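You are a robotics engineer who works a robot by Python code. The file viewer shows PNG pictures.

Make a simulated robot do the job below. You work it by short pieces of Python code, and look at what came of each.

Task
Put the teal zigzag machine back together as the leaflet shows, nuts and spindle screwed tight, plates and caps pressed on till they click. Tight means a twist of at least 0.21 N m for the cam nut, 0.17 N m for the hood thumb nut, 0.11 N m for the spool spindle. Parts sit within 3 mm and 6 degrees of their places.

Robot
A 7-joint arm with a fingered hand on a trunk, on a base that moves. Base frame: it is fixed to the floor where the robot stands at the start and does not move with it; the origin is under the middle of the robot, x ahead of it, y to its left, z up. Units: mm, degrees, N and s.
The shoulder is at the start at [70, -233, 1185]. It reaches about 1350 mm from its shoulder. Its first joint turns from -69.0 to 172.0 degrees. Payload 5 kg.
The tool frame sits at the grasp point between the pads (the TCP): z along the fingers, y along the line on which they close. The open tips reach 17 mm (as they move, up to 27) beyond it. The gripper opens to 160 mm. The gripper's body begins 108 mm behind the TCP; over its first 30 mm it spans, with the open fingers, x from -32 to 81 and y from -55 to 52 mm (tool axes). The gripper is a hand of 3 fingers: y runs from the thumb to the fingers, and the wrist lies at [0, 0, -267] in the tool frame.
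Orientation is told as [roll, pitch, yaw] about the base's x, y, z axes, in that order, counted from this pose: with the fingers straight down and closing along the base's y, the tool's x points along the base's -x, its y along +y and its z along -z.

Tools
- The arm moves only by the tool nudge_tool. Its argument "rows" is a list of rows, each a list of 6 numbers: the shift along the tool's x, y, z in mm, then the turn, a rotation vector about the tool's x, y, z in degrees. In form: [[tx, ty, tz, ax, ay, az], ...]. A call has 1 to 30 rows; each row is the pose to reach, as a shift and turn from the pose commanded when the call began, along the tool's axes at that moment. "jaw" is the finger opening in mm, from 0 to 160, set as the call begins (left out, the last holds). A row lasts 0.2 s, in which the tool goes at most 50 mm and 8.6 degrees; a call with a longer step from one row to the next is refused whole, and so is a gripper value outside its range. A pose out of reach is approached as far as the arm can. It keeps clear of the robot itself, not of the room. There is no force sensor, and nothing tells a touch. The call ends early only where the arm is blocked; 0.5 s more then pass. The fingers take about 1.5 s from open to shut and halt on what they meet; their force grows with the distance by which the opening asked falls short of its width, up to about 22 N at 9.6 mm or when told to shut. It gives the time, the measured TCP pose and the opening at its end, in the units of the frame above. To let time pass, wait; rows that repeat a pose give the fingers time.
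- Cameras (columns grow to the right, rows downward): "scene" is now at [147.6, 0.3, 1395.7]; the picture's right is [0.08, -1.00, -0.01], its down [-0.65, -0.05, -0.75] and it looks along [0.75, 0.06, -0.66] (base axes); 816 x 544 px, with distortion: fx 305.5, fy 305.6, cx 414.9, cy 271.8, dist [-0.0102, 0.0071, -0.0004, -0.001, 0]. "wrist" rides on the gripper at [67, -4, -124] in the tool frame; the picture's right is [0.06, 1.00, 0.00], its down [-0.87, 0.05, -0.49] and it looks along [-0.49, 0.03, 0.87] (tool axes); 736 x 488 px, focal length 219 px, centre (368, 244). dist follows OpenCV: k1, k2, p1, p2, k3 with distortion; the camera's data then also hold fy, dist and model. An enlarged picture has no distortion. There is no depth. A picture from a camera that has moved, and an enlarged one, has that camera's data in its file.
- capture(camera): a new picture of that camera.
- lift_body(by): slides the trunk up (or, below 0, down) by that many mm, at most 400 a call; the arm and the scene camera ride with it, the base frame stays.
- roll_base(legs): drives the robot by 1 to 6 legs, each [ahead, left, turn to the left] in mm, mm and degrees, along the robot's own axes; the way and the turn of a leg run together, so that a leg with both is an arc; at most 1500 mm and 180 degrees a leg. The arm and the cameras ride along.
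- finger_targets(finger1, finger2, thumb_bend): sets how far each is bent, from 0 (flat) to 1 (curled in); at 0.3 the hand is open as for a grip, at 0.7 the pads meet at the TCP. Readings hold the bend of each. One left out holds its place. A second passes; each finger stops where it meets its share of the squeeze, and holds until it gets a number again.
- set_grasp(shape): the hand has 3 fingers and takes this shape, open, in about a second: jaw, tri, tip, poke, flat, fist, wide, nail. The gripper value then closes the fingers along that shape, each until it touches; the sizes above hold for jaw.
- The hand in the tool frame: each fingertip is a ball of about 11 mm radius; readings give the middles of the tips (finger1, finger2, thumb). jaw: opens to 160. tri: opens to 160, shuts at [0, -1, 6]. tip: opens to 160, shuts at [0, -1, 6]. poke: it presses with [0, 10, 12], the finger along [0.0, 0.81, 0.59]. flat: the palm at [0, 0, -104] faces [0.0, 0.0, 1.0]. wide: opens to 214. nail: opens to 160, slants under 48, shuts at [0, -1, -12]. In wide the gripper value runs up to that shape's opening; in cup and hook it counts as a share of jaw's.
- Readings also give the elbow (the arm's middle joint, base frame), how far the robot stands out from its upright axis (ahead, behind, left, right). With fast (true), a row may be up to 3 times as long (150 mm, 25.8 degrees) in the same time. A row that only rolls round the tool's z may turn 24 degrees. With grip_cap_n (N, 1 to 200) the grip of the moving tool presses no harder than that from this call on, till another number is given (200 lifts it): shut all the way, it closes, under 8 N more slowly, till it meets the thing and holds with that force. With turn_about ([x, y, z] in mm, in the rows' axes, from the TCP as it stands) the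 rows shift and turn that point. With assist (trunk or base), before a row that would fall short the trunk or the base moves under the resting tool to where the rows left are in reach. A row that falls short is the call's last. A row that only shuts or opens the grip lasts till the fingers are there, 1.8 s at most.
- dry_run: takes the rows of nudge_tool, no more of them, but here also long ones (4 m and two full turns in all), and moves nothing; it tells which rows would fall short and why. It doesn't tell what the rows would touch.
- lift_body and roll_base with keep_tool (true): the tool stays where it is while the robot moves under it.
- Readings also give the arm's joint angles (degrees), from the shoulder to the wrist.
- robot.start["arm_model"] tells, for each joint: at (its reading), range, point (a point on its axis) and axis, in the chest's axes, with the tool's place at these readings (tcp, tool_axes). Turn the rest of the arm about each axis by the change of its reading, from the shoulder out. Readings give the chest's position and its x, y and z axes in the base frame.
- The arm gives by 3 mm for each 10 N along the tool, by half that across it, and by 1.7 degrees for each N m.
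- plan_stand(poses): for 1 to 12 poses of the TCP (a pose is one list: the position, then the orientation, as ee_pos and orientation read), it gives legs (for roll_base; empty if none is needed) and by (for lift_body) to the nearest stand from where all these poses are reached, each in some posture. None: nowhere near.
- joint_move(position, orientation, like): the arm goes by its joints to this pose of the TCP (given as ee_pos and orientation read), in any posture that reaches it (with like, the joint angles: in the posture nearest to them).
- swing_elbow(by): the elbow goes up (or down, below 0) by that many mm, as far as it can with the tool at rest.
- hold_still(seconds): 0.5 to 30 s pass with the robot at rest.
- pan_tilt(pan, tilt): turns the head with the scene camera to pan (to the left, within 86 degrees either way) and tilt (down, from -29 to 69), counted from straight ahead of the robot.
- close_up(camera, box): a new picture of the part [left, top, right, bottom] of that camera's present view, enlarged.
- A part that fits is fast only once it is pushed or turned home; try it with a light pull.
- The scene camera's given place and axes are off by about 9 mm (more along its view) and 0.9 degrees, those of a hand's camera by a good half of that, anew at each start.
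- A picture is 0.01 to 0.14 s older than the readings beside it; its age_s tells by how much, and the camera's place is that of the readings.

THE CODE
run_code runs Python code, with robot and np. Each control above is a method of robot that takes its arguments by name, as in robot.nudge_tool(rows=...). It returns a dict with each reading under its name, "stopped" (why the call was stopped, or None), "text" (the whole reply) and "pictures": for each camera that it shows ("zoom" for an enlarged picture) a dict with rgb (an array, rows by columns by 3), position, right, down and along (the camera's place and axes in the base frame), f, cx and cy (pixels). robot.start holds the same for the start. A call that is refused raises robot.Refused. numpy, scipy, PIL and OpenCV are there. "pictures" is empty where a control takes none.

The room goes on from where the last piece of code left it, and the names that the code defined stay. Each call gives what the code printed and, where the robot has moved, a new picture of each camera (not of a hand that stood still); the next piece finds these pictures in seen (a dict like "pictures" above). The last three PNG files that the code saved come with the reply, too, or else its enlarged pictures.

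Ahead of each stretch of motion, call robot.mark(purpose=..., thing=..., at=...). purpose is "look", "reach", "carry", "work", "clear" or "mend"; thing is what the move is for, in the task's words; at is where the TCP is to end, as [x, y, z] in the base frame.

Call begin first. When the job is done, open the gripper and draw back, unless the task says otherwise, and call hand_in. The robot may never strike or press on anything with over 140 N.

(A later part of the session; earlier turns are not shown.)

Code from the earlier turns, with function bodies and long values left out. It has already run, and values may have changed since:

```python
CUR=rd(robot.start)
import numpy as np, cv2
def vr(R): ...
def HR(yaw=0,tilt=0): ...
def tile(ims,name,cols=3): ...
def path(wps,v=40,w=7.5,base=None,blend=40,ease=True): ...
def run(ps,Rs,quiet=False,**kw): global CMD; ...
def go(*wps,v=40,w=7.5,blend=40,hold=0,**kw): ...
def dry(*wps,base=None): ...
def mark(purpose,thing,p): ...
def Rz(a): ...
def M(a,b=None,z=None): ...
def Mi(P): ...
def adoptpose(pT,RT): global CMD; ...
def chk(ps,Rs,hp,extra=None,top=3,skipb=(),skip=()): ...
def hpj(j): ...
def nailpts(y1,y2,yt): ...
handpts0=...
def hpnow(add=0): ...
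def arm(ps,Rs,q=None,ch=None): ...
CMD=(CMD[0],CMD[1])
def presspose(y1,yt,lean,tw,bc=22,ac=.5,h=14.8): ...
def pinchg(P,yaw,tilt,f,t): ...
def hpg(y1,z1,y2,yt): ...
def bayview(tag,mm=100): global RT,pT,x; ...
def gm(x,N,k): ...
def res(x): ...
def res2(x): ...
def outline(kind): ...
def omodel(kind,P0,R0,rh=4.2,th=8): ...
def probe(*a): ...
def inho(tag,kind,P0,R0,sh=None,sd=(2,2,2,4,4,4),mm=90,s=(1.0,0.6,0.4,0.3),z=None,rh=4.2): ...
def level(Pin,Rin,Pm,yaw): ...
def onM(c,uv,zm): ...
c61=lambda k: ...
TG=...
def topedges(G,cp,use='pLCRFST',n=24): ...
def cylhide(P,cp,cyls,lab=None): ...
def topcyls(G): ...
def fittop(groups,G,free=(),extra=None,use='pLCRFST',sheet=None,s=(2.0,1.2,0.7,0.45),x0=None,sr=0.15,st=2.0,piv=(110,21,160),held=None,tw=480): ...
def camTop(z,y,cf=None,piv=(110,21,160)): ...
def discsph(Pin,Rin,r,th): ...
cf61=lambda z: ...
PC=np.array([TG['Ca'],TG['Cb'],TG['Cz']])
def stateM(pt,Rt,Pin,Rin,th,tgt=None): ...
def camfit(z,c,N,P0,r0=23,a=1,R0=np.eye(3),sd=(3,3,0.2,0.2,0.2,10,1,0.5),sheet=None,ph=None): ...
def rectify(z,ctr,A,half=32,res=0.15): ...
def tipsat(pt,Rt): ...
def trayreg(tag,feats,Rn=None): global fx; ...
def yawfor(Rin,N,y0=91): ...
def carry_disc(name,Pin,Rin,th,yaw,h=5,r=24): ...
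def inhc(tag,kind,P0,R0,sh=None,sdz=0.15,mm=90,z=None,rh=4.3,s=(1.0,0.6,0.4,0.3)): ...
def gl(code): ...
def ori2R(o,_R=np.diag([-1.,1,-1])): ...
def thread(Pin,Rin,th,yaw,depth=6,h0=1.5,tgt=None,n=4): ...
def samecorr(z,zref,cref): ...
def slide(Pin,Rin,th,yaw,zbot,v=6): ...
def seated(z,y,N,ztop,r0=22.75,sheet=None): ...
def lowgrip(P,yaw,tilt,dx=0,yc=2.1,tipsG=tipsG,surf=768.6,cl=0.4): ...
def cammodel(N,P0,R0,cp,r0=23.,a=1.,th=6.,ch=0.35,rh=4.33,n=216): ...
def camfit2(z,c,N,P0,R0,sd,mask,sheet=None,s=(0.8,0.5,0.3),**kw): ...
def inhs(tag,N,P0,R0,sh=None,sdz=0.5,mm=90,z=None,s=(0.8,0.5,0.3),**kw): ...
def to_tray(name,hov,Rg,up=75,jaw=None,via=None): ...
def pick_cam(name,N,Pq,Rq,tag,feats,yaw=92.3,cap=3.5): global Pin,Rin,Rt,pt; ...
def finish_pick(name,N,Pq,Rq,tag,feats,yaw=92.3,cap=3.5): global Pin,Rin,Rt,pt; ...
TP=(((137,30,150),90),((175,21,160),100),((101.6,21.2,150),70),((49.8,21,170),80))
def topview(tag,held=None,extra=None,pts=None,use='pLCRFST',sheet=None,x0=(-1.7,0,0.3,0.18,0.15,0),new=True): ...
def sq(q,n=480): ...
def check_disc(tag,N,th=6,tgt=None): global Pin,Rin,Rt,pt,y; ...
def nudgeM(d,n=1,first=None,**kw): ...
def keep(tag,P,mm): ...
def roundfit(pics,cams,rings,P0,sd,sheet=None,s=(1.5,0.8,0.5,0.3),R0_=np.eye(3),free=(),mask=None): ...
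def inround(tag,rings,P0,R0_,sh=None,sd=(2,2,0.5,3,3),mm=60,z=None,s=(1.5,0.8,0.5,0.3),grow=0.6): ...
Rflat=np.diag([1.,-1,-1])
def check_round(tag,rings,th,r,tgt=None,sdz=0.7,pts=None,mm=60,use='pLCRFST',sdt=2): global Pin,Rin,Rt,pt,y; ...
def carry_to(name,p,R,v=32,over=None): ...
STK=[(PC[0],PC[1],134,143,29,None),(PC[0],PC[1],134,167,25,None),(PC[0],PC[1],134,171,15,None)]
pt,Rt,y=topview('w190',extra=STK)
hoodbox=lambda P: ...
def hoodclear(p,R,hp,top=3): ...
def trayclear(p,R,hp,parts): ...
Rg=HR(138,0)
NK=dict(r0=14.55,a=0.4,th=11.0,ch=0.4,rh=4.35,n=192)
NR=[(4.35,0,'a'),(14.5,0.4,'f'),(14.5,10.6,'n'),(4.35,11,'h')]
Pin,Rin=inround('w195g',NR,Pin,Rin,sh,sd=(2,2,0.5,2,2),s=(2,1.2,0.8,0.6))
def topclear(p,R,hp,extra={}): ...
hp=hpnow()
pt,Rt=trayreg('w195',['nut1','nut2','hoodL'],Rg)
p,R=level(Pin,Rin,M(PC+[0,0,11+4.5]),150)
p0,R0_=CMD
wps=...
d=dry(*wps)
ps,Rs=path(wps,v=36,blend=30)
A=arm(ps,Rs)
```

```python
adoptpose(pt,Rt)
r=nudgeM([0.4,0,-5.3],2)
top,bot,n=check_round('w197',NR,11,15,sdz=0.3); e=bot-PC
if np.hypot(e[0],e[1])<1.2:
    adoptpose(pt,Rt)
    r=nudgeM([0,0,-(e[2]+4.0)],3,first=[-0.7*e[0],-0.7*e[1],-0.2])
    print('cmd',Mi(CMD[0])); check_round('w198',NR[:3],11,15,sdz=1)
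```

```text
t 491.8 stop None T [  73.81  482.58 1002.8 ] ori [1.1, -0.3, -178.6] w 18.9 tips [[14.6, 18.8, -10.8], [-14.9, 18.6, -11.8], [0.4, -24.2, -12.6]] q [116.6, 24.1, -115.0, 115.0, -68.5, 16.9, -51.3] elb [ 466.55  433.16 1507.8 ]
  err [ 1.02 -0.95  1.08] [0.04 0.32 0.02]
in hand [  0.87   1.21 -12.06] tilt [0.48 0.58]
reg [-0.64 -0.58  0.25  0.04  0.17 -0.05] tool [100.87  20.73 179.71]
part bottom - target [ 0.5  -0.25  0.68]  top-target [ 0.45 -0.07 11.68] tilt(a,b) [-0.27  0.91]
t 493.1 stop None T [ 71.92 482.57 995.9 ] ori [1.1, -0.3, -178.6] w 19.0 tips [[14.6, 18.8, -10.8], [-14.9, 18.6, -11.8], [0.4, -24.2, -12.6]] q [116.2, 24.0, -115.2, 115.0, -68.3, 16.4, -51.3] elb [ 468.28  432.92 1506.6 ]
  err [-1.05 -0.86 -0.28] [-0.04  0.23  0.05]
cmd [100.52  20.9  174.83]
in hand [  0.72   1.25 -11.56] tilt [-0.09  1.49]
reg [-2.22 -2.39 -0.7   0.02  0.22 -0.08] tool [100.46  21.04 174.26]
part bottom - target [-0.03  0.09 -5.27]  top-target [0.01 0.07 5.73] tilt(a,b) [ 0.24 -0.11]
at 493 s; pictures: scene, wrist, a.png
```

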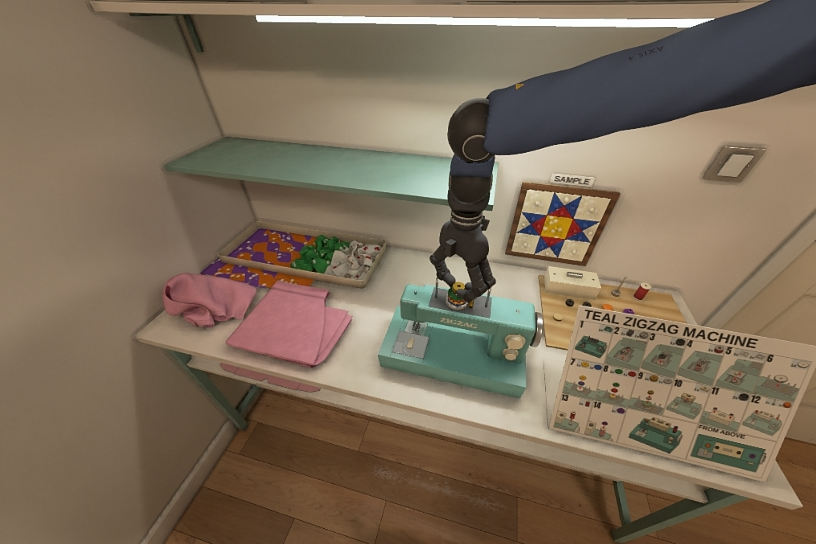

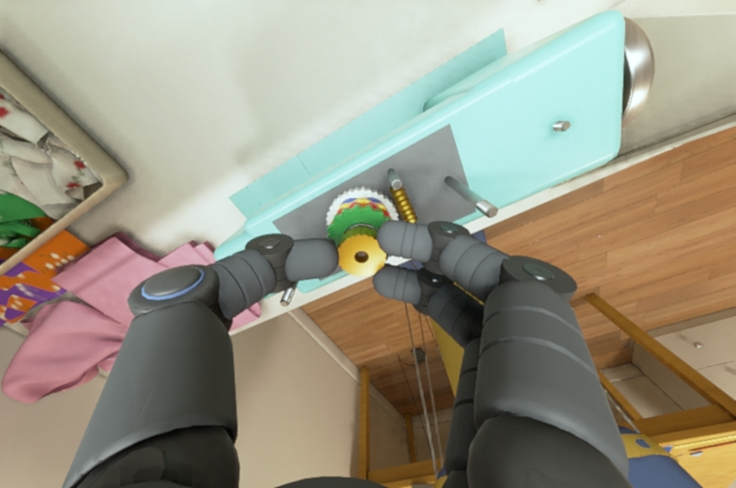

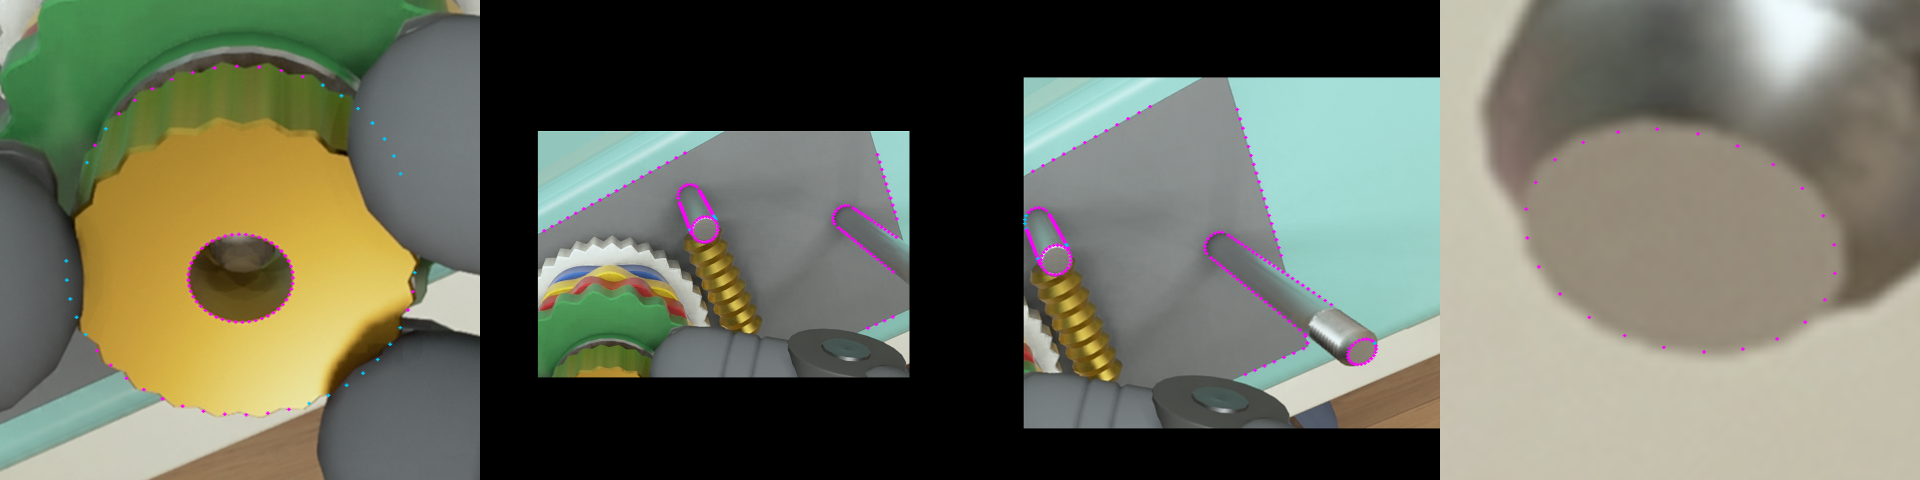

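```python
adoptpose(pt,Rt)
mark('work','brass cam nut',M([PC[0],PC[1],169]))
r=nudgeM([0,0,-2.2],2)
print('cmd',Mi(CMD[0])); check_round('w199',NR[:3],11,15,sdz=1)
```

```text
t 493.8 stop None T [ 73.05 483.63 995.6 ] ori [1.0, -0.3, -178.6] w 19.2 tips [[16.1, 18.9, -11.2], [-14.9, 18.6, -11.8], [0.4, -24.2, -12.6]] q [116.1, 24.0, -115.2, 115.0, -68.3, 16.3, -51.3] elb [ 468.42  436.59 1502.9 ]
  err [0.14 0.08 2.19] [-0.04  0.29  0.04]
cmd [100.46  21.04 172.06]
in hand [  0.88   1.16 -12.24] tilt [-0.21  1.43]
reg [-2.28 -1.94  1.41  0.02  0.28 -0.08] tool [100.47  20.89 173.66]
part bottom - target [ 0.    0.15 -5.19]  top-target [0.03 0.11 5.81] tilt(a,b) [ 0.16 -0.21]
at 494 s; pictures: scene, wrist, a.png
```

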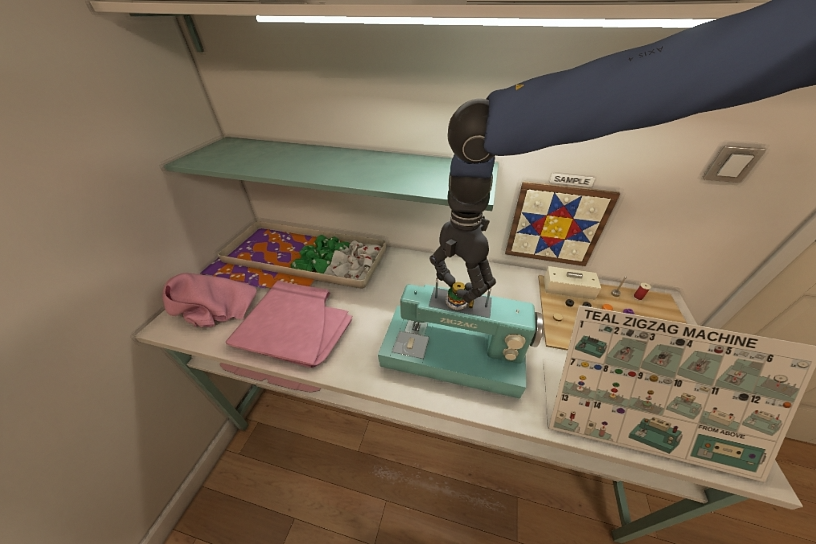

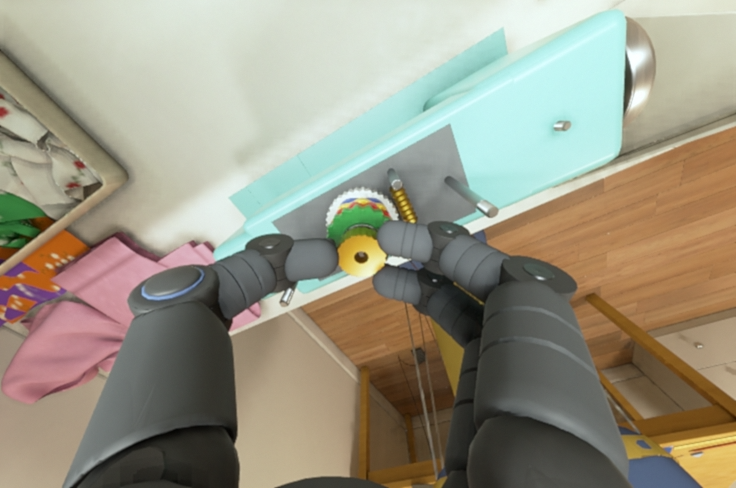

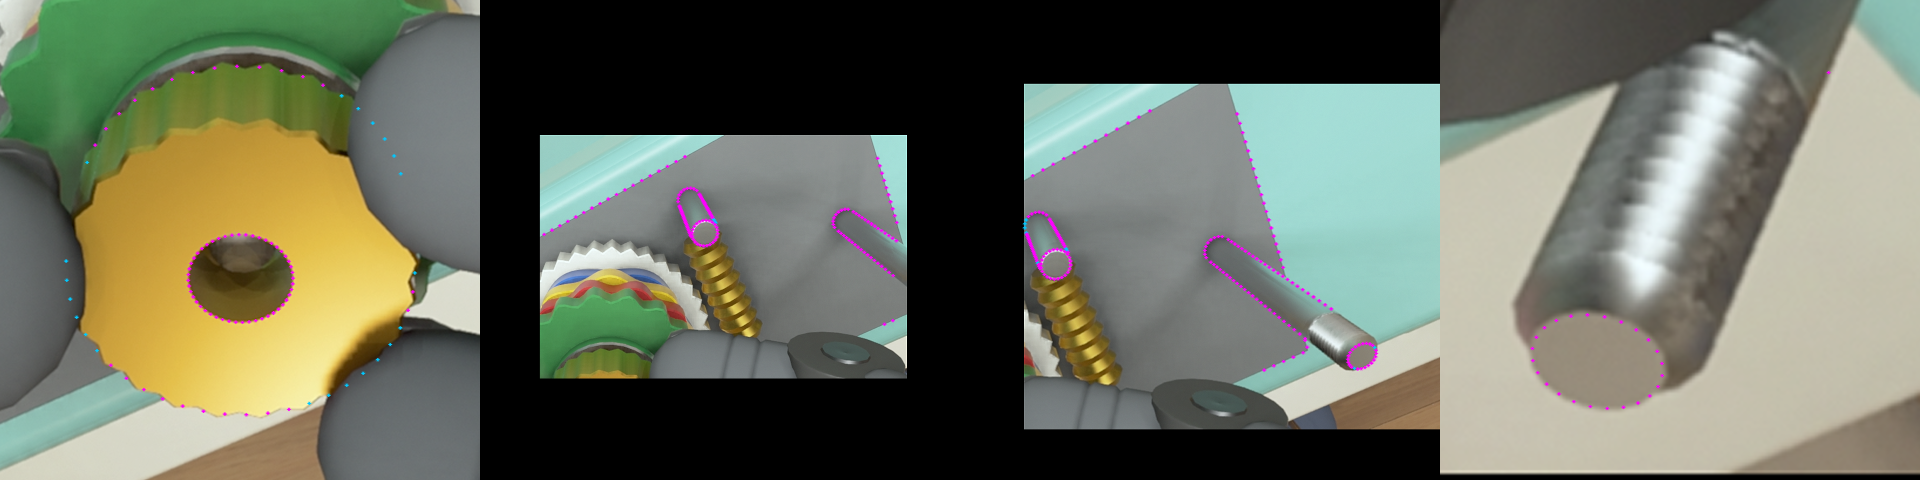

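```python
import inspect
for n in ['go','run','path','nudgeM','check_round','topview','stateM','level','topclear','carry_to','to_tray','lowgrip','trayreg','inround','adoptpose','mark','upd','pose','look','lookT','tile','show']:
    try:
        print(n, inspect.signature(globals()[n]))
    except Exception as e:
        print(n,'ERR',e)
print(CUR.keys())
print(NR, NK)
r=robot.capture(camera='wrist')
from PIL import Image
Image.fromarray(r['pictures']['wrist']['rgb']).save('w200.png')
r=robot.capture(camera='scene')
Image.fromarray(r['pictures']['scene']['rgb']).save('s200.png')
print(r['text'])
```

```text
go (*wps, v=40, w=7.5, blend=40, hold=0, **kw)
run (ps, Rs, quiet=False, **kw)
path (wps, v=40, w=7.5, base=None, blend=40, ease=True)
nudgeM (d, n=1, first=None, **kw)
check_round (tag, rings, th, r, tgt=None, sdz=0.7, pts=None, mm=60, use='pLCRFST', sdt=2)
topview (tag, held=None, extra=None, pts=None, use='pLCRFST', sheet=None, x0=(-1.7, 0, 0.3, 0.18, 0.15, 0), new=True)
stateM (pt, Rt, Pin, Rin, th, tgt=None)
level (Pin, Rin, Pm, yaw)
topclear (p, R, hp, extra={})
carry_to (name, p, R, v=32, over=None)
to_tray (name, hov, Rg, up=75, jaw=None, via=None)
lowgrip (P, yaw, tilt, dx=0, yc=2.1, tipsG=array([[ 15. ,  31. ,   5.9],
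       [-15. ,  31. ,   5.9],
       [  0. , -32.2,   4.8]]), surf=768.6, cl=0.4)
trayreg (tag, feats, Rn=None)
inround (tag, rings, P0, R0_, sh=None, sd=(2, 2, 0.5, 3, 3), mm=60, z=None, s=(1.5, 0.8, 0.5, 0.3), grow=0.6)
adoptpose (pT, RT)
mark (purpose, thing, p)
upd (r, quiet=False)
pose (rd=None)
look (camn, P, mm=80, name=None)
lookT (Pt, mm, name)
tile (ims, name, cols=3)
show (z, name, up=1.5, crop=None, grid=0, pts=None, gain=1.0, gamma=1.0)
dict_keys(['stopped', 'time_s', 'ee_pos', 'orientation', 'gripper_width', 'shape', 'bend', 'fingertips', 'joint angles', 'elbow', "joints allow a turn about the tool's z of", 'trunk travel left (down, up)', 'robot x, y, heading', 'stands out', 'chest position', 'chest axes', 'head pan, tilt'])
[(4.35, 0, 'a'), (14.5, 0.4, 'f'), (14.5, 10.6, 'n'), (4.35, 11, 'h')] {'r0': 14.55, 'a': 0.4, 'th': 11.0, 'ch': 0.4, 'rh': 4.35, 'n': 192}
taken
at 494 s; pictures: w200.png, s200.png
```

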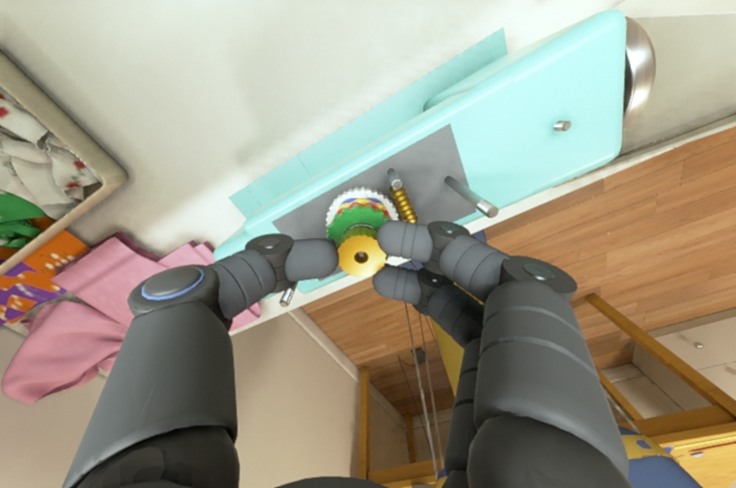

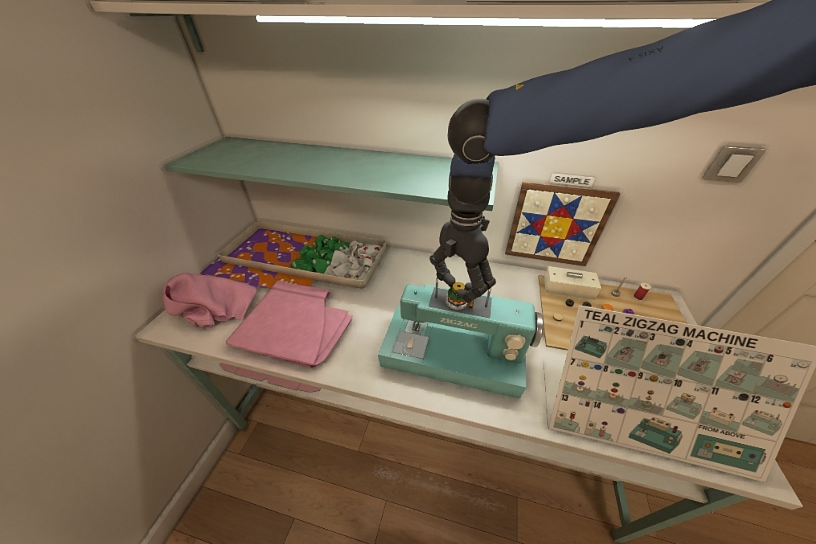

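```python
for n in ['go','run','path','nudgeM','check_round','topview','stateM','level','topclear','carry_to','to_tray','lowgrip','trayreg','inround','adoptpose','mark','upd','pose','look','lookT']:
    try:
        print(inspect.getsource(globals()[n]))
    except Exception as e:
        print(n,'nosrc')
print({k:CUR[k] for k in CUR})
ims=[]
for i,box in enumerate([[620,375,720,440],[700,385,800,450],[548,395,648,460]]):
    z=robot.close_up(camera='scene',box=box)['pictures']['zoom']
    Image.fromarray(z['rgb']).save(f'leaf{i}.png')
print(CMD)
```

```text
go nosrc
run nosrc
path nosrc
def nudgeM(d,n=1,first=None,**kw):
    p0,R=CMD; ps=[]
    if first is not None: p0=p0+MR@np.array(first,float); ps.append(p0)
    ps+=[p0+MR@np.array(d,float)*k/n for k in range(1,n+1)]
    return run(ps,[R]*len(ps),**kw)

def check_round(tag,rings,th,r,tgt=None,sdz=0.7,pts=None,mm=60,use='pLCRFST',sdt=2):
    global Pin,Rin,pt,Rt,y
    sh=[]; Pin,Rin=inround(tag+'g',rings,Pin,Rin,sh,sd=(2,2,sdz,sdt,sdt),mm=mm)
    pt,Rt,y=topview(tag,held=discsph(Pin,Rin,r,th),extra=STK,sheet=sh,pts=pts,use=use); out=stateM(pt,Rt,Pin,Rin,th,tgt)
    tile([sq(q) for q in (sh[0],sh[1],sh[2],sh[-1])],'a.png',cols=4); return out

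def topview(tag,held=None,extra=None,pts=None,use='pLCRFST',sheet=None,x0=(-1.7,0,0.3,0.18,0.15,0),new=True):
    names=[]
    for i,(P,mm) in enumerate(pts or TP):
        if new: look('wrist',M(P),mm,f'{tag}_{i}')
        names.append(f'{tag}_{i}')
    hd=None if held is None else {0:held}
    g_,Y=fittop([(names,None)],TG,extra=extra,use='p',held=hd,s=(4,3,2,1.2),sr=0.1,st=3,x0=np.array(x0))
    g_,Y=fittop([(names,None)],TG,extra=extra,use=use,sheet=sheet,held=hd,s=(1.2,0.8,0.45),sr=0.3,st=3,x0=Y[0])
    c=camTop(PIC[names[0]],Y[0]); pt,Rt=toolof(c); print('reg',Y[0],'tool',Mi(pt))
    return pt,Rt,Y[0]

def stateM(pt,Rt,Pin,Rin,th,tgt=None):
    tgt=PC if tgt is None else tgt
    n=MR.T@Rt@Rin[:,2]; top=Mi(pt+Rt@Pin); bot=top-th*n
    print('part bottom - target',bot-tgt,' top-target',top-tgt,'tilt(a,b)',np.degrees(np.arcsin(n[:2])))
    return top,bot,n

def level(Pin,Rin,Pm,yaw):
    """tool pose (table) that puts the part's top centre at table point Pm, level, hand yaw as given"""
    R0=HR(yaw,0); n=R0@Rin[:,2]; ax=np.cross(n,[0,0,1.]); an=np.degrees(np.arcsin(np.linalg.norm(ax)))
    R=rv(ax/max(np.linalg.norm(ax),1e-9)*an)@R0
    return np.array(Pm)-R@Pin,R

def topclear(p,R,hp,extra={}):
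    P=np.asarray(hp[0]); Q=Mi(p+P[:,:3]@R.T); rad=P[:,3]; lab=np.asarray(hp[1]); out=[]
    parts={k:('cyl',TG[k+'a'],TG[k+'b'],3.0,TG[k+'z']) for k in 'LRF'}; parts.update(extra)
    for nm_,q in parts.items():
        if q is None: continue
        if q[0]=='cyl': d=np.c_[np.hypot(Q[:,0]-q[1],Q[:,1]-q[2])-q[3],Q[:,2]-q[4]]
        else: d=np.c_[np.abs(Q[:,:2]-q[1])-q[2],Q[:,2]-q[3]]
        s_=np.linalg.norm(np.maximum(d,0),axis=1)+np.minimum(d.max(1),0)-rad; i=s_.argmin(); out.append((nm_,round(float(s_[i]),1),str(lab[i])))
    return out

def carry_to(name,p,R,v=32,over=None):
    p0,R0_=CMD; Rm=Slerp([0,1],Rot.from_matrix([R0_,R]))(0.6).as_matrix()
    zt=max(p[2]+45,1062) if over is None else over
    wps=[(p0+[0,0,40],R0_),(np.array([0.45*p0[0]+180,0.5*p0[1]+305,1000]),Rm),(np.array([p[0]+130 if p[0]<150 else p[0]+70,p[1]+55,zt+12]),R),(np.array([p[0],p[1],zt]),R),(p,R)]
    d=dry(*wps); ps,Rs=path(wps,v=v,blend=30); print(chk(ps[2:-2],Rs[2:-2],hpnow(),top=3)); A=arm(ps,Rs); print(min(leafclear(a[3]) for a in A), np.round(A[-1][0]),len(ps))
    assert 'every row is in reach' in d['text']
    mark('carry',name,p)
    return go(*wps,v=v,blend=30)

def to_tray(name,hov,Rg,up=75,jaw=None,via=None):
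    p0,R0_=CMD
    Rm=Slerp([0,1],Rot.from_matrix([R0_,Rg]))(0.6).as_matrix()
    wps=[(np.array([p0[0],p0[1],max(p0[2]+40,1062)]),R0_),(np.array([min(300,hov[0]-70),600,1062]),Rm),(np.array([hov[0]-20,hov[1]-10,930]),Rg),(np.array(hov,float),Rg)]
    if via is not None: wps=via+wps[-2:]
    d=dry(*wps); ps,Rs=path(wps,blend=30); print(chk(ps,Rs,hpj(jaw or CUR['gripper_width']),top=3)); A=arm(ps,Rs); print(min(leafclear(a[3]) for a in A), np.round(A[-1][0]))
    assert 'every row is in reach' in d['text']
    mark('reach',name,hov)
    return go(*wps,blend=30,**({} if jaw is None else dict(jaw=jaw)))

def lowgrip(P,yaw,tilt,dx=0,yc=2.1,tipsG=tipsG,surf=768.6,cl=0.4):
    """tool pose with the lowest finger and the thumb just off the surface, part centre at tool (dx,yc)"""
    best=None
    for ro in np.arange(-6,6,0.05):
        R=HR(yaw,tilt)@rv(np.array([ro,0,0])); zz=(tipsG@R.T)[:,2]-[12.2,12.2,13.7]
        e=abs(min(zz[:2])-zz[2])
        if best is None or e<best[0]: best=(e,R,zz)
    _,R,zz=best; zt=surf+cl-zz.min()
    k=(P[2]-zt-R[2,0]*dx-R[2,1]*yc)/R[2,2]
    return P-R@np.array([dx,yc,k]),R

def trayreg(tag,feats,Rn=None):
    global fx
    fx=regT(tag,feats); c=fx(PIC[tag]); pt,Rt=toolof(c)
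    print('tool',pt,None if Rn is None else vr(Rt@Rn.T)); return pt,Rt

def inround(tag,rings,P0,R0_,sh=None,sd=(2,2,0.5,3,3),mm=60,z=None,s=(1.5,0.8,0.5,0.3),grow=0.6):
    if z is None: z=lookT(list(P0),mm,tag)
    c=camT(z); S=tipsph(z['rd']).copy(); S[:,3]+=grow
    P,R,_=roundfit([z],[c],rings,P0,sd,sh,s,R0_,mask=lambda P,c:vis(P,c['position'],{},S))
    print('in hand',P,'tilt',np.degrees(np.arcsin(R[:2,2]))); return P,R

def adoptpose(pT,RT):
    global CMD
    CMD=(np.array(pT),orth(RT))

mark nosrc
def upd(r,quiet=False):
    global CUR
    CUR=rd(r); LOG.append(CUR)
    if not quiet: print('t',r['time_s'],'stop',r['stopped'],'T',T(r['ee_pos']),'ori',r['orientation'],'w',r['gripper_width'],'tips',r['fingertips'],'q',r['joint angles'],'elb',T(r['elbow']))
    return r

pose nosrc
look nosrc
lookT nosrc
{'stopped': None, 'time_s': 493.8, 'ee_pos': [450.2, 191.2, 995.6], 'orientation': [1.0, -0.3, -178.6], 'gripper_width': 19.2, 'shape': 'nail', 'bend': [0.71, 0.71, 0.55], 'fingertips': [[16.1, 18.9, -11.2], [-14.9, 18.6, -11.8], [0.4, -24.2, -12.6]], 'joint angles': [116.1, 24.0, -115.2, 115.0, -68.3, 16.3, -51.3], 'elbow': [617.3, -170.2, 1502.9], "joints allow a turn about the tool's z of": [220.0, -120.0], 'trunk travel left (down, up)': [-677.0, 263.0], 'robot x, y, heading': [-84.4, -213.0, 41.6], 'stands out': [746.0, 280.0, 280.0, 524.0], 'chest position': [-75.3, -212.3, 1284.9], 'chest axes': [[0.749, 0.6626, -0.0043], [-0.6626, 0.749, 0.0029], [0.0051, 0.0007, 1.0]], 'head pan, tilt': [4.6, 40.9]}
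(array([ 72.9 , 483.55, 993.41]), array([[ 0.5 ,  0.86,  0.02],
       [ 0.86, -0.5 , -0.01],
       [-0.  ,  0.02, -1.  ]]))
at 494 s; pictures: leaf0.png, leaf1.png, leaf2.png
```

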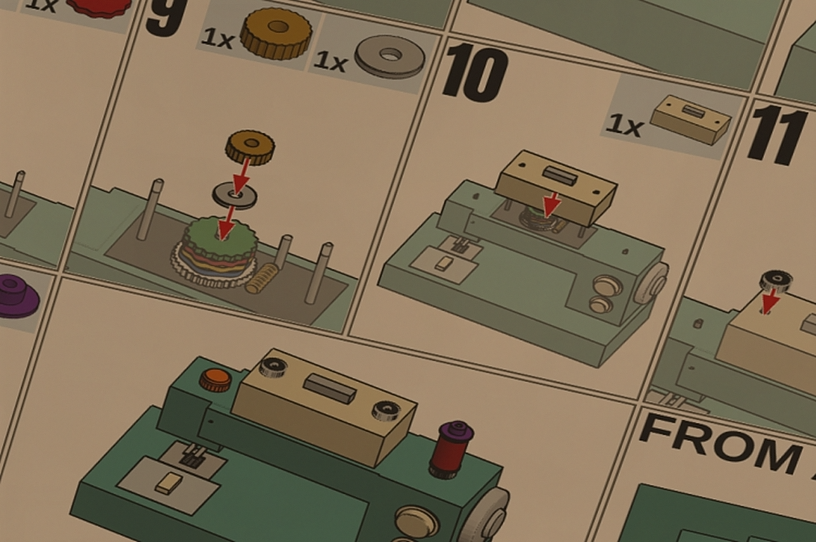

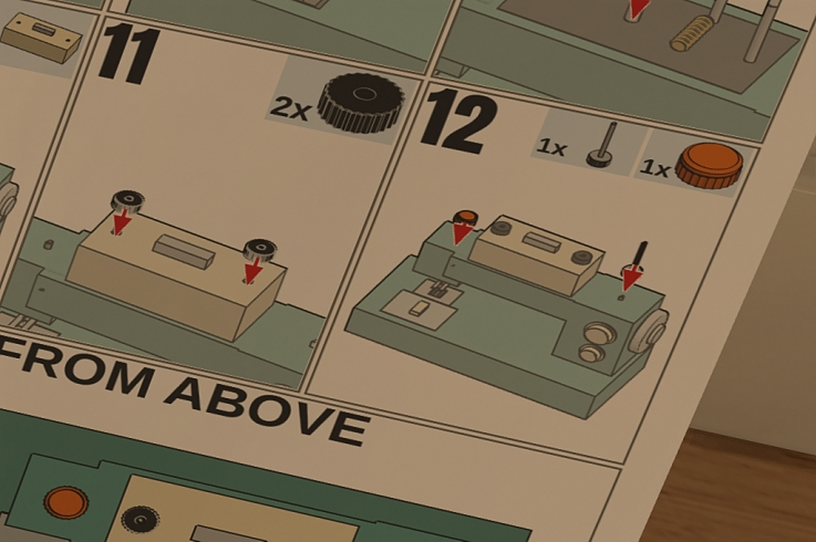

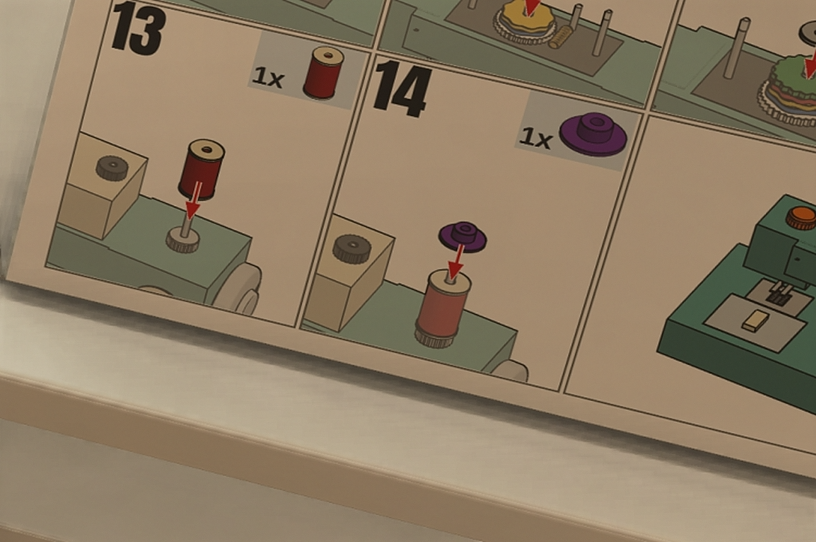

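```python
print(TP,STK)
print(Pin,Rin)
sh=[]
Pk,Rk=inhs('w200k',24,Pin,Rin,sh,mm=50,**NK)
print(Rk, np.degrees(np.arctan2(Rk[1,0],Rk[0,0])))
tile([sq(q) for q in sh],'a.png',cols=2)
def yawof(R):
    # hand yaw as used by HR
    x=R[:,0]; x0=HR(0,0)[:,0]
    return (np.degrees(np.arctan2(x[1],x[0])-np.arctan2(x0[1],x0[0]))+180)%360-180
print(yawof(CMD[1]), yawof(HR(150,0)))
def twistpath(dyaw,dz,axis,step=8.0,base=None,ease=True):
    p0,R=CMD if base is None else base; A=M(np.array(axis,float)); n=int(np.ceil(abs(dyaw)/step))
    f=np.linspace(0,1,n+1)[1:]
    if ease and n>3:
        w=np.ones(n+1); w[0]=0.5; w[-1]=0.5; f=np.cumsum(w)/w.sum()
    ps=[];Rs=[]
    for s_ in f:
        Q=Rz(dyaw*s_); ps.append(A+Q@(p0-A)+[0,0,dz*s_]); Rs.append(Q@R)
    return ps,Rs
ps,Rs=twistpath(-103,-0.5,PC,base=(pt,Rt))
hp=hpnow()
for p,R in zip(ps,Rs): print(round(yawof(R)),topclear(p,R,hp,{'cams':('cyl',PC[0],PC[1],24,168)}))
```

```text
(((137, 30, 150), 90), ((175, 21, 160), 100), ((101.6, 21.2, 150), 70), ((49.8, 21, 170), 80)) [(np.float64(101.68904104278312), np.float64(21.08559849690771), 134, 143, 29, None), (np.float64(101.68904104278312), np.float64(21.08559849690771), 134, 167, 25, None), (np.float64(101.68904104278312), np.float64(21.08559849690771), 134, 171, 15, None)]
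[  0.88   1.16 -12.24] [[ 0.67  0.74 -0.  ]
 [ 0.74 -0.67  0.03]
 [ 0.02 -0.02 -1.  ]]
in hand [  1.03   1.17 -12.47] tilt [-0.27  1.08]
[[ 0.64  0.77 -0.  ]
 [ 0.77 -0.64  0.02]
 [ 0.01 -0.02 -1.  ]] 50.42219831005328
149.7629416490073 150.0
146 [('L', 13.1, 'thd'), ('R', 12.9, 'f1m'), ('F', 18.4, 'f1tip'), ('cams', 7.0, 'f1tip')]
138 [('L', 19.0, 'thd'), ('R', 18.2, 'f1m'), ('F', 20.6, 'f1tip'), ('cams', 7.0, 'f1tip')]
130 [('L', 24.3, 'thd'), ('R', 24.3, 'f1m'), ('F', 23.1, 'f1tip'), ('cams', 6.9, 'f1tip')]
122 [('L', 28.7, 'thtip'), ('R', 30.5, 'f1d'), ('F', 25.8, 'f1tip'), ('cams', 6.9, 'f1tip')]
114 [('L', 32.2, 'thtip'), ('R', 35.5, 'f1d'), ('F', 28.5, 'f1tip'), ('cams', 6.8, 'f1tip')]
106 [('L', 32.2, 'f2tip'), ('R', 39.2, 'f1tip'), ('F', 31.3, 'f1tip'), ('cams', 6.8, 'f1tip')]
98 [('L', 29.0, 'f2tip'), ('R', 41.7, 'f1tip'), ('F', 29.6, 'thtip'), ('cams', 6.8, 'f1tip')]
90 [('L', 25.8, 'f2tip'), ('R', 44.6, 'f1tip'), ('F', 26.5, 'thtip'), ('cams', 6.7, 'f1tip')]
82 [('L', 22.8, 'f2tip'), ('R', 47.6, 'f1tip'), ('F', 23.5, 'thtip'), ('cams', 6.7, 'f1tip')]
74 [('L', 20.1, 'f2tip'), ('R', 50.7, 'f1tip'), ('F', 20.6, 'thtip'), ('cams', 6.7, 'f1tip')]
67 [('L', 17.5, 'f2d'), ('R', 49.2, 'thd'), ('F', 17.6, 'thd'), ('cams', 6.6, 'f1tip')]
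59 [('L', 13.6, 'f2d'), ('R', 44.0, 'thd'), ('F', 14.6, 'thd'), ('cams', 6.6, 'f1tip')]
51 [('L', 9.0, 'f2d'), ('R', 37.3, 'thm'), ('F', 12.2, 'thd'), ('cams', 6.5, 'f1tip')]
47 [('L', 6.3, 'f2d'), ('R', 33.7, 'thm'), ('F', 11.3, 'thd'), ('cams', 6.5, 'f1tip')]
at 494 s; pictures: a.png
```

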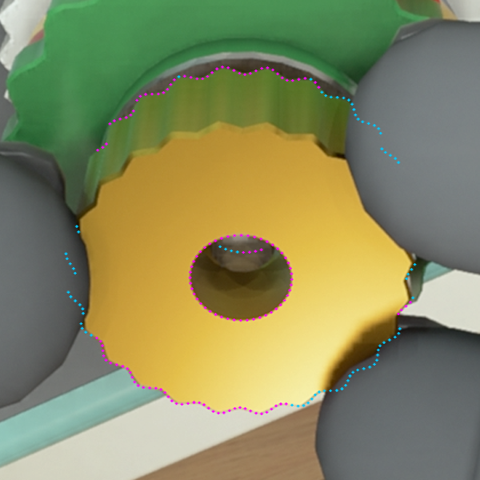

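```python
Pk0,Rk0=Pk.copy(),Rk.copy()
ps,Rs=twistpath(-100,-0.5,PC)
mark('work','cam nut',ps[-1])
run(ps,Rs)
print(Mi(CMD[0]))
top,bot,n=check_round('w201',NR[:3],11,15)
sh=[]; Pk,Rk=inhs('w201k',24,Pin,Rk0,sh,mm=50,**NK); print('phase',np.degrees(np.arctan2(Rk[1,0],Rk[0,0])), 'top',top,'yaw',yawof(Rt))
tile([sq(q) for q in sh],'b.png',cols=2)
```

```text
t 497.0 stop None T [ 73.6  485.87 994.7 ] ori [1.5, -0.6, 81.5] w 19.5 tips [[15.1, 19.9, -11.9], [-14.9, 18.6, -11.8], [0.2, -23.1, -13.9]] q [112.8, 26.7, -111.2, 115.2, -70.4, 14.2, 47.2] elb [ 490.91  444.71 1473.7 ]
  err [-0.67  1.03  1.79] [0.1  0.54 0.14]
[101.86  22.31 171.56]
in hand [  0.9    1.67 -12.3 ] tilt [1.19 1.57]
reg [-0.55  0.61  1.19  0.29  0.07 -0.15] tool [101.63  22.9  172.62]
part bottom - target [-0.41  0.36 -6.15]  top-target [-0.18  0.17  4.85] tilt(a,b) [ 1.23 -0.98]
in hand [  1.22   1.67 -12.81] tilt [-0.38  1.33]
phase 46.79467838784659 top [101.51  21.25 184.96] yaw 50.02458954434769
at 497 s; pictures: scene, wrist, a.png, b.png
```

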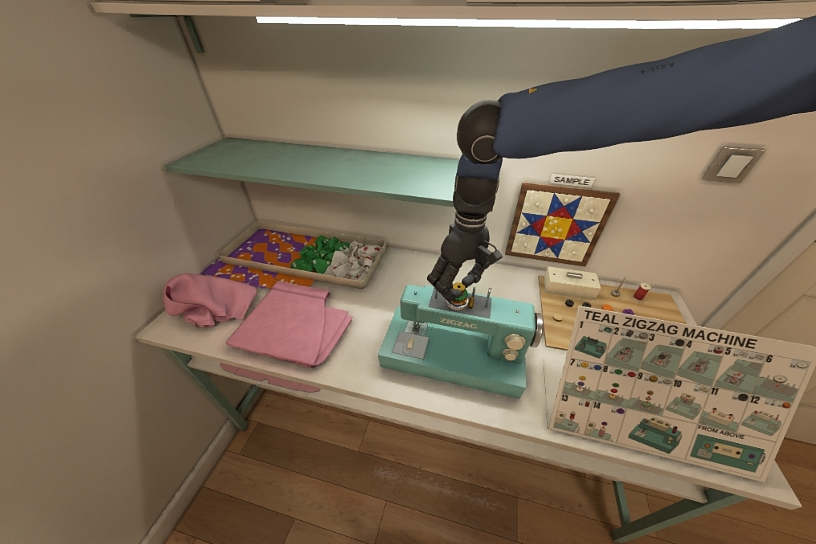

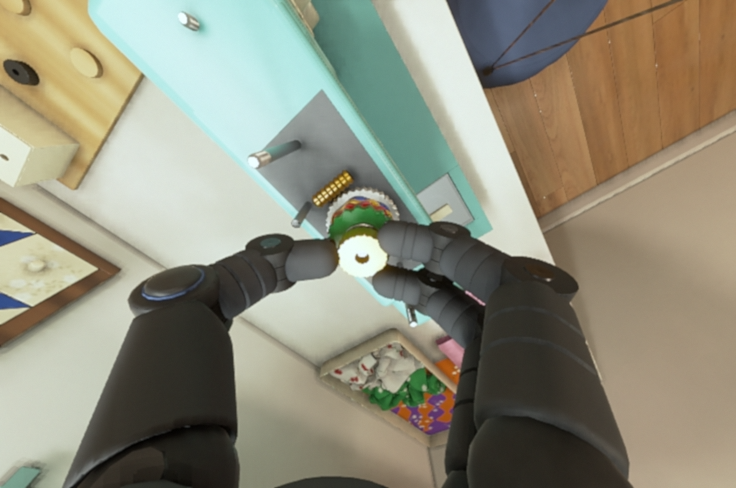

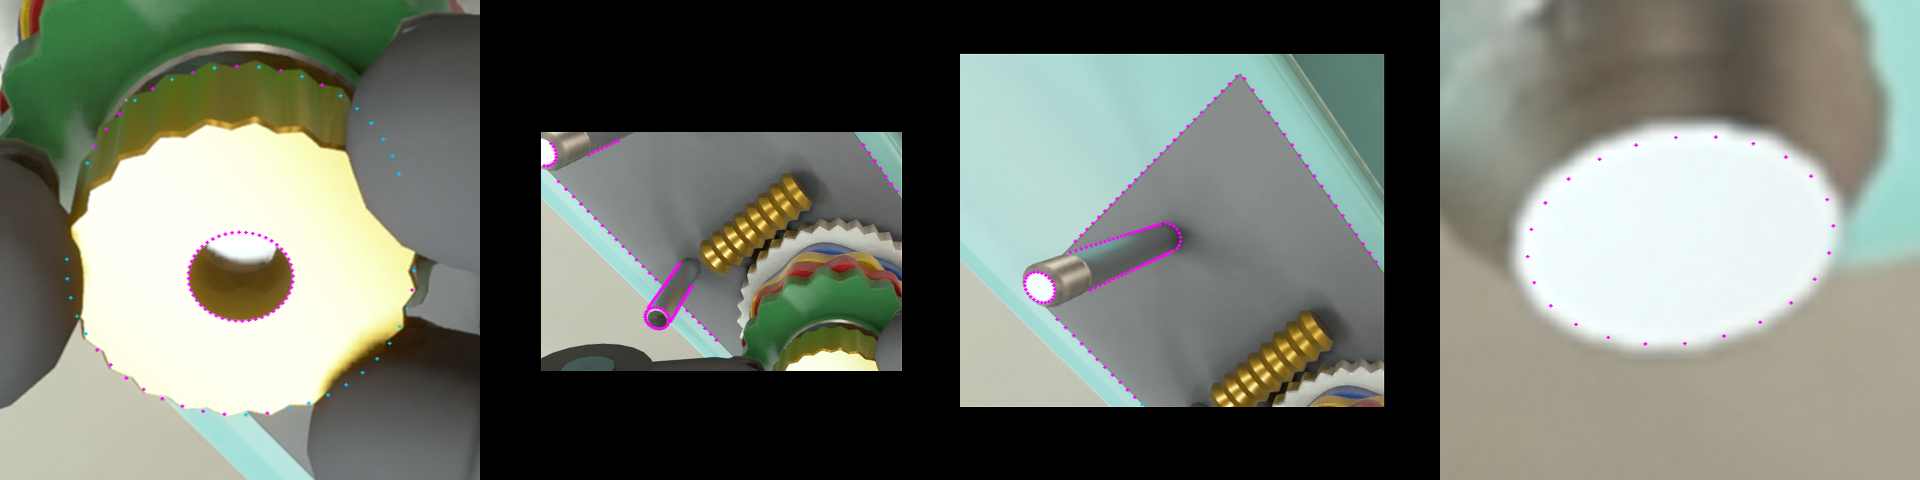

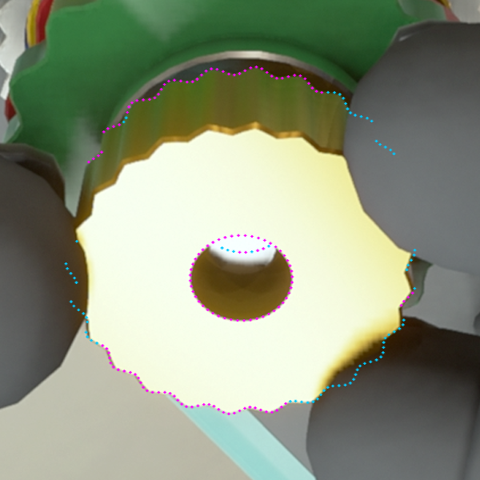

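```python
for z in (171.5,169):
  for (y1,yt) in ((18.5,24.5),(26,27)):
    hp=nailpts(y1,y1,yt)
    print('z',z,'y',y1,yt)
    for yaw in (165,160,157,154,150,55,50,47,44,41):
        print('  ',yaw,topclear(M(np.array([PC[0],PC[1],z])),HR(yaw,0),hp,{'cams':('cyl',PC[0],PC[1],24,167.5)}))
Image.new('RGB',(8,8)).save('a.png')
```

```text
z 171.5 y 18.5 24.5
   165 [('L', -2.8, 'thm'), ('R', 3.9, 'f1m'), ('F', 12.1, 'f1d'), ('cams', 5.0, 'f1tip')]
   160 [('L', 1.6, 'thm'), ('R', 4.2, 'f1m'), ('F', 13.1, 'f1tip'), ('cams', 5.0, 'f1tip')]
   157 [('L', 4.2, 'thm'), ('R', 5.0, 'f1m'), ('F', 13.6, 'f1tip'), ('cams', 5.0, 'f1tip')]
   154 [('L', 6.8, 'thm'), ('R', 6.3, 'f1m'), ('F', 14.3, 'f1tip'), ('cams', 5.0, 'f1tip')]
   150 [('L', 10.2, 'thm'), ('R', 8.4, 'f1m'), ('F', 15.3, 'f1tip'), ('cams', 5.0, 'f1tip')]
   55 [('L', 12.4, 'f2d'), ('R', 40.1, 'thm'), ('F', 12.4, 'thd'), ('cams', 5.0, 'f1tip')]
   50 [('L', 9.3, 'f2d'), ('R', 35.7, 'thm'), ('F', 11.1, 'thd'), ('cams', 5.0, 'f1tip')]
   47 [('L', 7.4, 'f2d'), ('R', 33.1, 'thm'), ('F', 10.5, 'thd'), ('cams', 5.0, 'f1tip')]
   44 [('L', 5.3, 'f2d'), ('R', 30.5, 'thm'), ('F', 10.0, 'thd'), ('cams', 5.0, 'f1tip')]
   41 [('L', 3.2, 'f2d'), ('R', 27.8, 'thm'), ('F', 9.7, 'thd'), ('cams', 5.0, 'f1tip')]
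z 171.5 y 26 27
   165 [('L', -2.5, 'thm'), ('R', -1.3, 'f1m'), ('F', 10.7, 'f1tip'), ('cams', 6.1, 'f2tip')]
   160 [('L', 1.9, 'thm'), ('R', -0.2, 'f1m'), ('F', 12.3, 'f1tip'), ('cams', 6.1, 'f2tip')]
   157 [('L', 4.6, 'thm'), ('R', 1.3, 'f1m'), ('F', 13.4, 'f1tip'), ('cams', 6.1, 'f1tip')]
   154 [('L', 7.2, 'thm'), ('R', 3.3, 'f1m'), ('F', 14.6, 'f1tip'), ('cams', 6.1, 'f2tip')]
   150 [('L', 10.6, 'thd'), ('R', 6.3, 'f1m'), ('F', 16.2, 'f1tip'), ('cams', 6.1, 'f2tip')]
   55 [('L', 13.0, 'f2d'), ('R', 40.5, 'thm'), ('F', 11.9, 'thd'), ('cams', 6.1, 'f2tip')]
   50 [('L', 9.9, 'f2d'), ('R', 36.0, 'thm'), ('F', 10.5, 'thd'), ('cams', 6.1, 'f2tip')]
   47 [('L', 7.9, 'f2d'), ('R', 33.2, 'thm'), ('F', 9.9, 'thd'), ('cams', 6.1, 'f2tip')]
   44 [('L', 5.8, 'f2d'), ('R', 30.5, 'thm'), ('F', 9.4, 'thd'), ('cams', 6.1, 'f1tip')]
   41 [('L', 3.8, 'f2d'), ('R', 27.7, 'thm'), ('F', 9.0, 'thd'), ('cams', 6.1, 'f1tip')]
z 169 y 18.5 24.5
   165 [('L', -2.9, 'thm'), ('R', 3.3, 'f1m'), ('F', 10.3, 'f1d'), ('cams', 2.5, 'f1tip')]
   160 [('L', 1.4, 'thm'), ('R', 3.6, 'f1m'), ('F', 11.5, 'f1tip'), ('cams', 2.5, 'f1tip')]
   157 [('L', 4.1, 'thm'), ('R', 4.5, 'f1m'), ('F', 12.1, 'f1tip'), ('cams', 2.5, 'f1tip')]
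   154 [('L', 6.7, 'thm'), ('R', 5.7, 'f1m'), ('F', 12.8, 'f1tip'), ('cams', 2.5, 'f1tip')]
   150 [('L', 10.1, 'thm'), ('R', 7.9, 'f1m'), ('F', 13.8, 'f1tip'), ('cams', 2.5, 'f1tip')]
   55 [('L', 12.4, 'f2d'), ('R', 40.1, 'thm'), ('F', 10.4, 'thd'), ('cams', 2.5, 'f1tip')]
   50 [('L', 9.3, 'f2d'), ('R', 35.7, 'thm'), ('F', 8.9, 'thd'), ('cams', 2.5, 'f1tip')]
   47 [('L', 7.4, 'f2d'), ('R', 33.0, 'thm'), ('F', 8.2, 'thd'), ('cams', 2.5, 'f1tip')]
   44 [('L', 5.3, 'f2d'), ('R', 30.3, 'thm'), ('F', 7.6, 'thd'), ('cams', 2.5, 'f1tip')]
   41 [('L', 3.2, 'f2d'), ('R', 27.6, 'thm'), ('F', 7.3, 'thd'), ('cams', 2.5, 'f1tip')]
z 169 y 26 27
   165 [('L', -2.7, 'thm'), ('R', -2.3, 'f1m'), ('F', 9.0, 'f1tip'), ('cams', 3.8, 'f2tip')]
   160 [('L', 1.8, 'thm'), ('R', -1.0, 'f1m'), ('F', 10.7, 'f1tip'), ('cams', 3.8, 'f2tip')]
   157 [('L', 4.5, 'thm'), ('R', 0.6, 'f1m'), ('F', 11.9, 'f1tip'), ('cams', 3.8, 'f1tip')]
   154 [('L', 7.1, 'thm'), ('R', 2.6, 'f1m'), ('F', 13.1, 'f1tip'), ('cams', 3.8, 'f2tip')]
   150 [('L', 10.6, 'thd'), ('R', 5.8, 'f1m'), ('F', 14.8, 'f1tip'), ('cams', 3.8, 'f2tip')]
   55 [('L', 13.0, 'f2d'), ('R', 40.5, 'thm'), ('F', 9.8, 'thd'), ('cams', 3.8, 'f2tip')]
   50 [('L', 9.9, 'f2d'), ('R', 35.9, 'thm'), ('F', 8.3, 'thd'), ('cams', 3.8, 'f2tip')]
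   47 [('L', 7.9, 'f2d'), ('R', 33.2, 'thm'), ('F', 7.6, 'thd'), ('cams', 3.8, 'f2tip')]
   44 [('L', 5.8, 'f2d'), ('R', 30.4, 'thm'), ('F', 7.0, 'thd'), ('cams', 3.8, 'f1tip')]
   41 [('L', 3.8, 'f2d'), ('R', 27.6, 'thm'), ('F', 6.6, 'thd'), ('cams', 3.8, 'f1tip')]
at 497 s; pictures: a.png
```

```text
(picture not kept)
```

```python
def rollrows(y0,y1,step=22):
    n=int(np.ceil(abs(y1-y0)/step)); w=np.ones(n+1); w[0]=w[-1]=0.5
    return y0+(y1-y0)*np.cumsum(w)/w.sum()
def backstroke(axis,z,yaw1,jaw,**kw):
    p0,R0_=CMD; y0=yawof(R0_); P=M(np.array([axis[0],axis[1],z]))
    ps=[p0+[0,0,0.5],P]; Rs=[R0_,HR(y0+4,0)]
    for y_ in rollrows(y0+4,yaw1): ps.append(P); Rs.append(HR(y_,0))
    return run(ps,Rs,jaw=jaw,**kw)
mark('work','cam nut',M(np.array([PC[0],PC[1],171.8])))
backstroke(PC,171.8,151,34)
def nutfix(tag,rings,r,th,ztop,axis,use='pLCRFST',pts=None,mm=60):
    """register, then fit the part that sits on the post; returns its top centre (machine frame)"""
    global pt,Rt,y,Pin,Rin
    p_,R_=CMD; Pin=R_.T@(M(np.array([axis[0],axis[1],ztop]))-p_); Rin=R_.T@Rz(yawof(R_))@np.eye(3)
    return check_round(tag,rings,th,r,tgt=np.array([axis[0],axis[1],ztop]),sdz=1.0,use=use,pts=pts,mm=mm,sdt=1.0)
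top,bot,n=nutfix('w202',NR[:3],15,11,185.0,PC)
print(Mi(pt),vr(Rt@CMD[1].T))
```

```text
t 500.0 stop None T [ 73.13 484.52 994.8 ] ori [-0.3, -0.3, -177.1] w 33.9 tips [[14.4, 27.9, -11.8], [-15.5, 27.4, -12.0], [0.5, -29.3, -13.0]] q [118.5, 23.7, -118.8, 116.0, -63.8, 16.1, -52.0] elb [ 467.72  429.15 1523.3 ]
  err [-1.01  0.9   1.64] [-0.12  0.41  0.3 ]
in hand [ -0.95   0.69 -13.31] tilt [-0.2  -0.44]
reg [-0.29 -0.82  1.   -0.01  0.28 -0.08] tool [101.48  22.23 172.03]
part bottom - target [  0.02  -0.03 -10.66]  top-target [-0.04 -0.01  0.34] tilt(a,b) [-0.32  0.13]
[101.48  22.23 172.03] [-0.08  0.16  0.27]
at 500 s; pictures: scene, wrist, a.png
```

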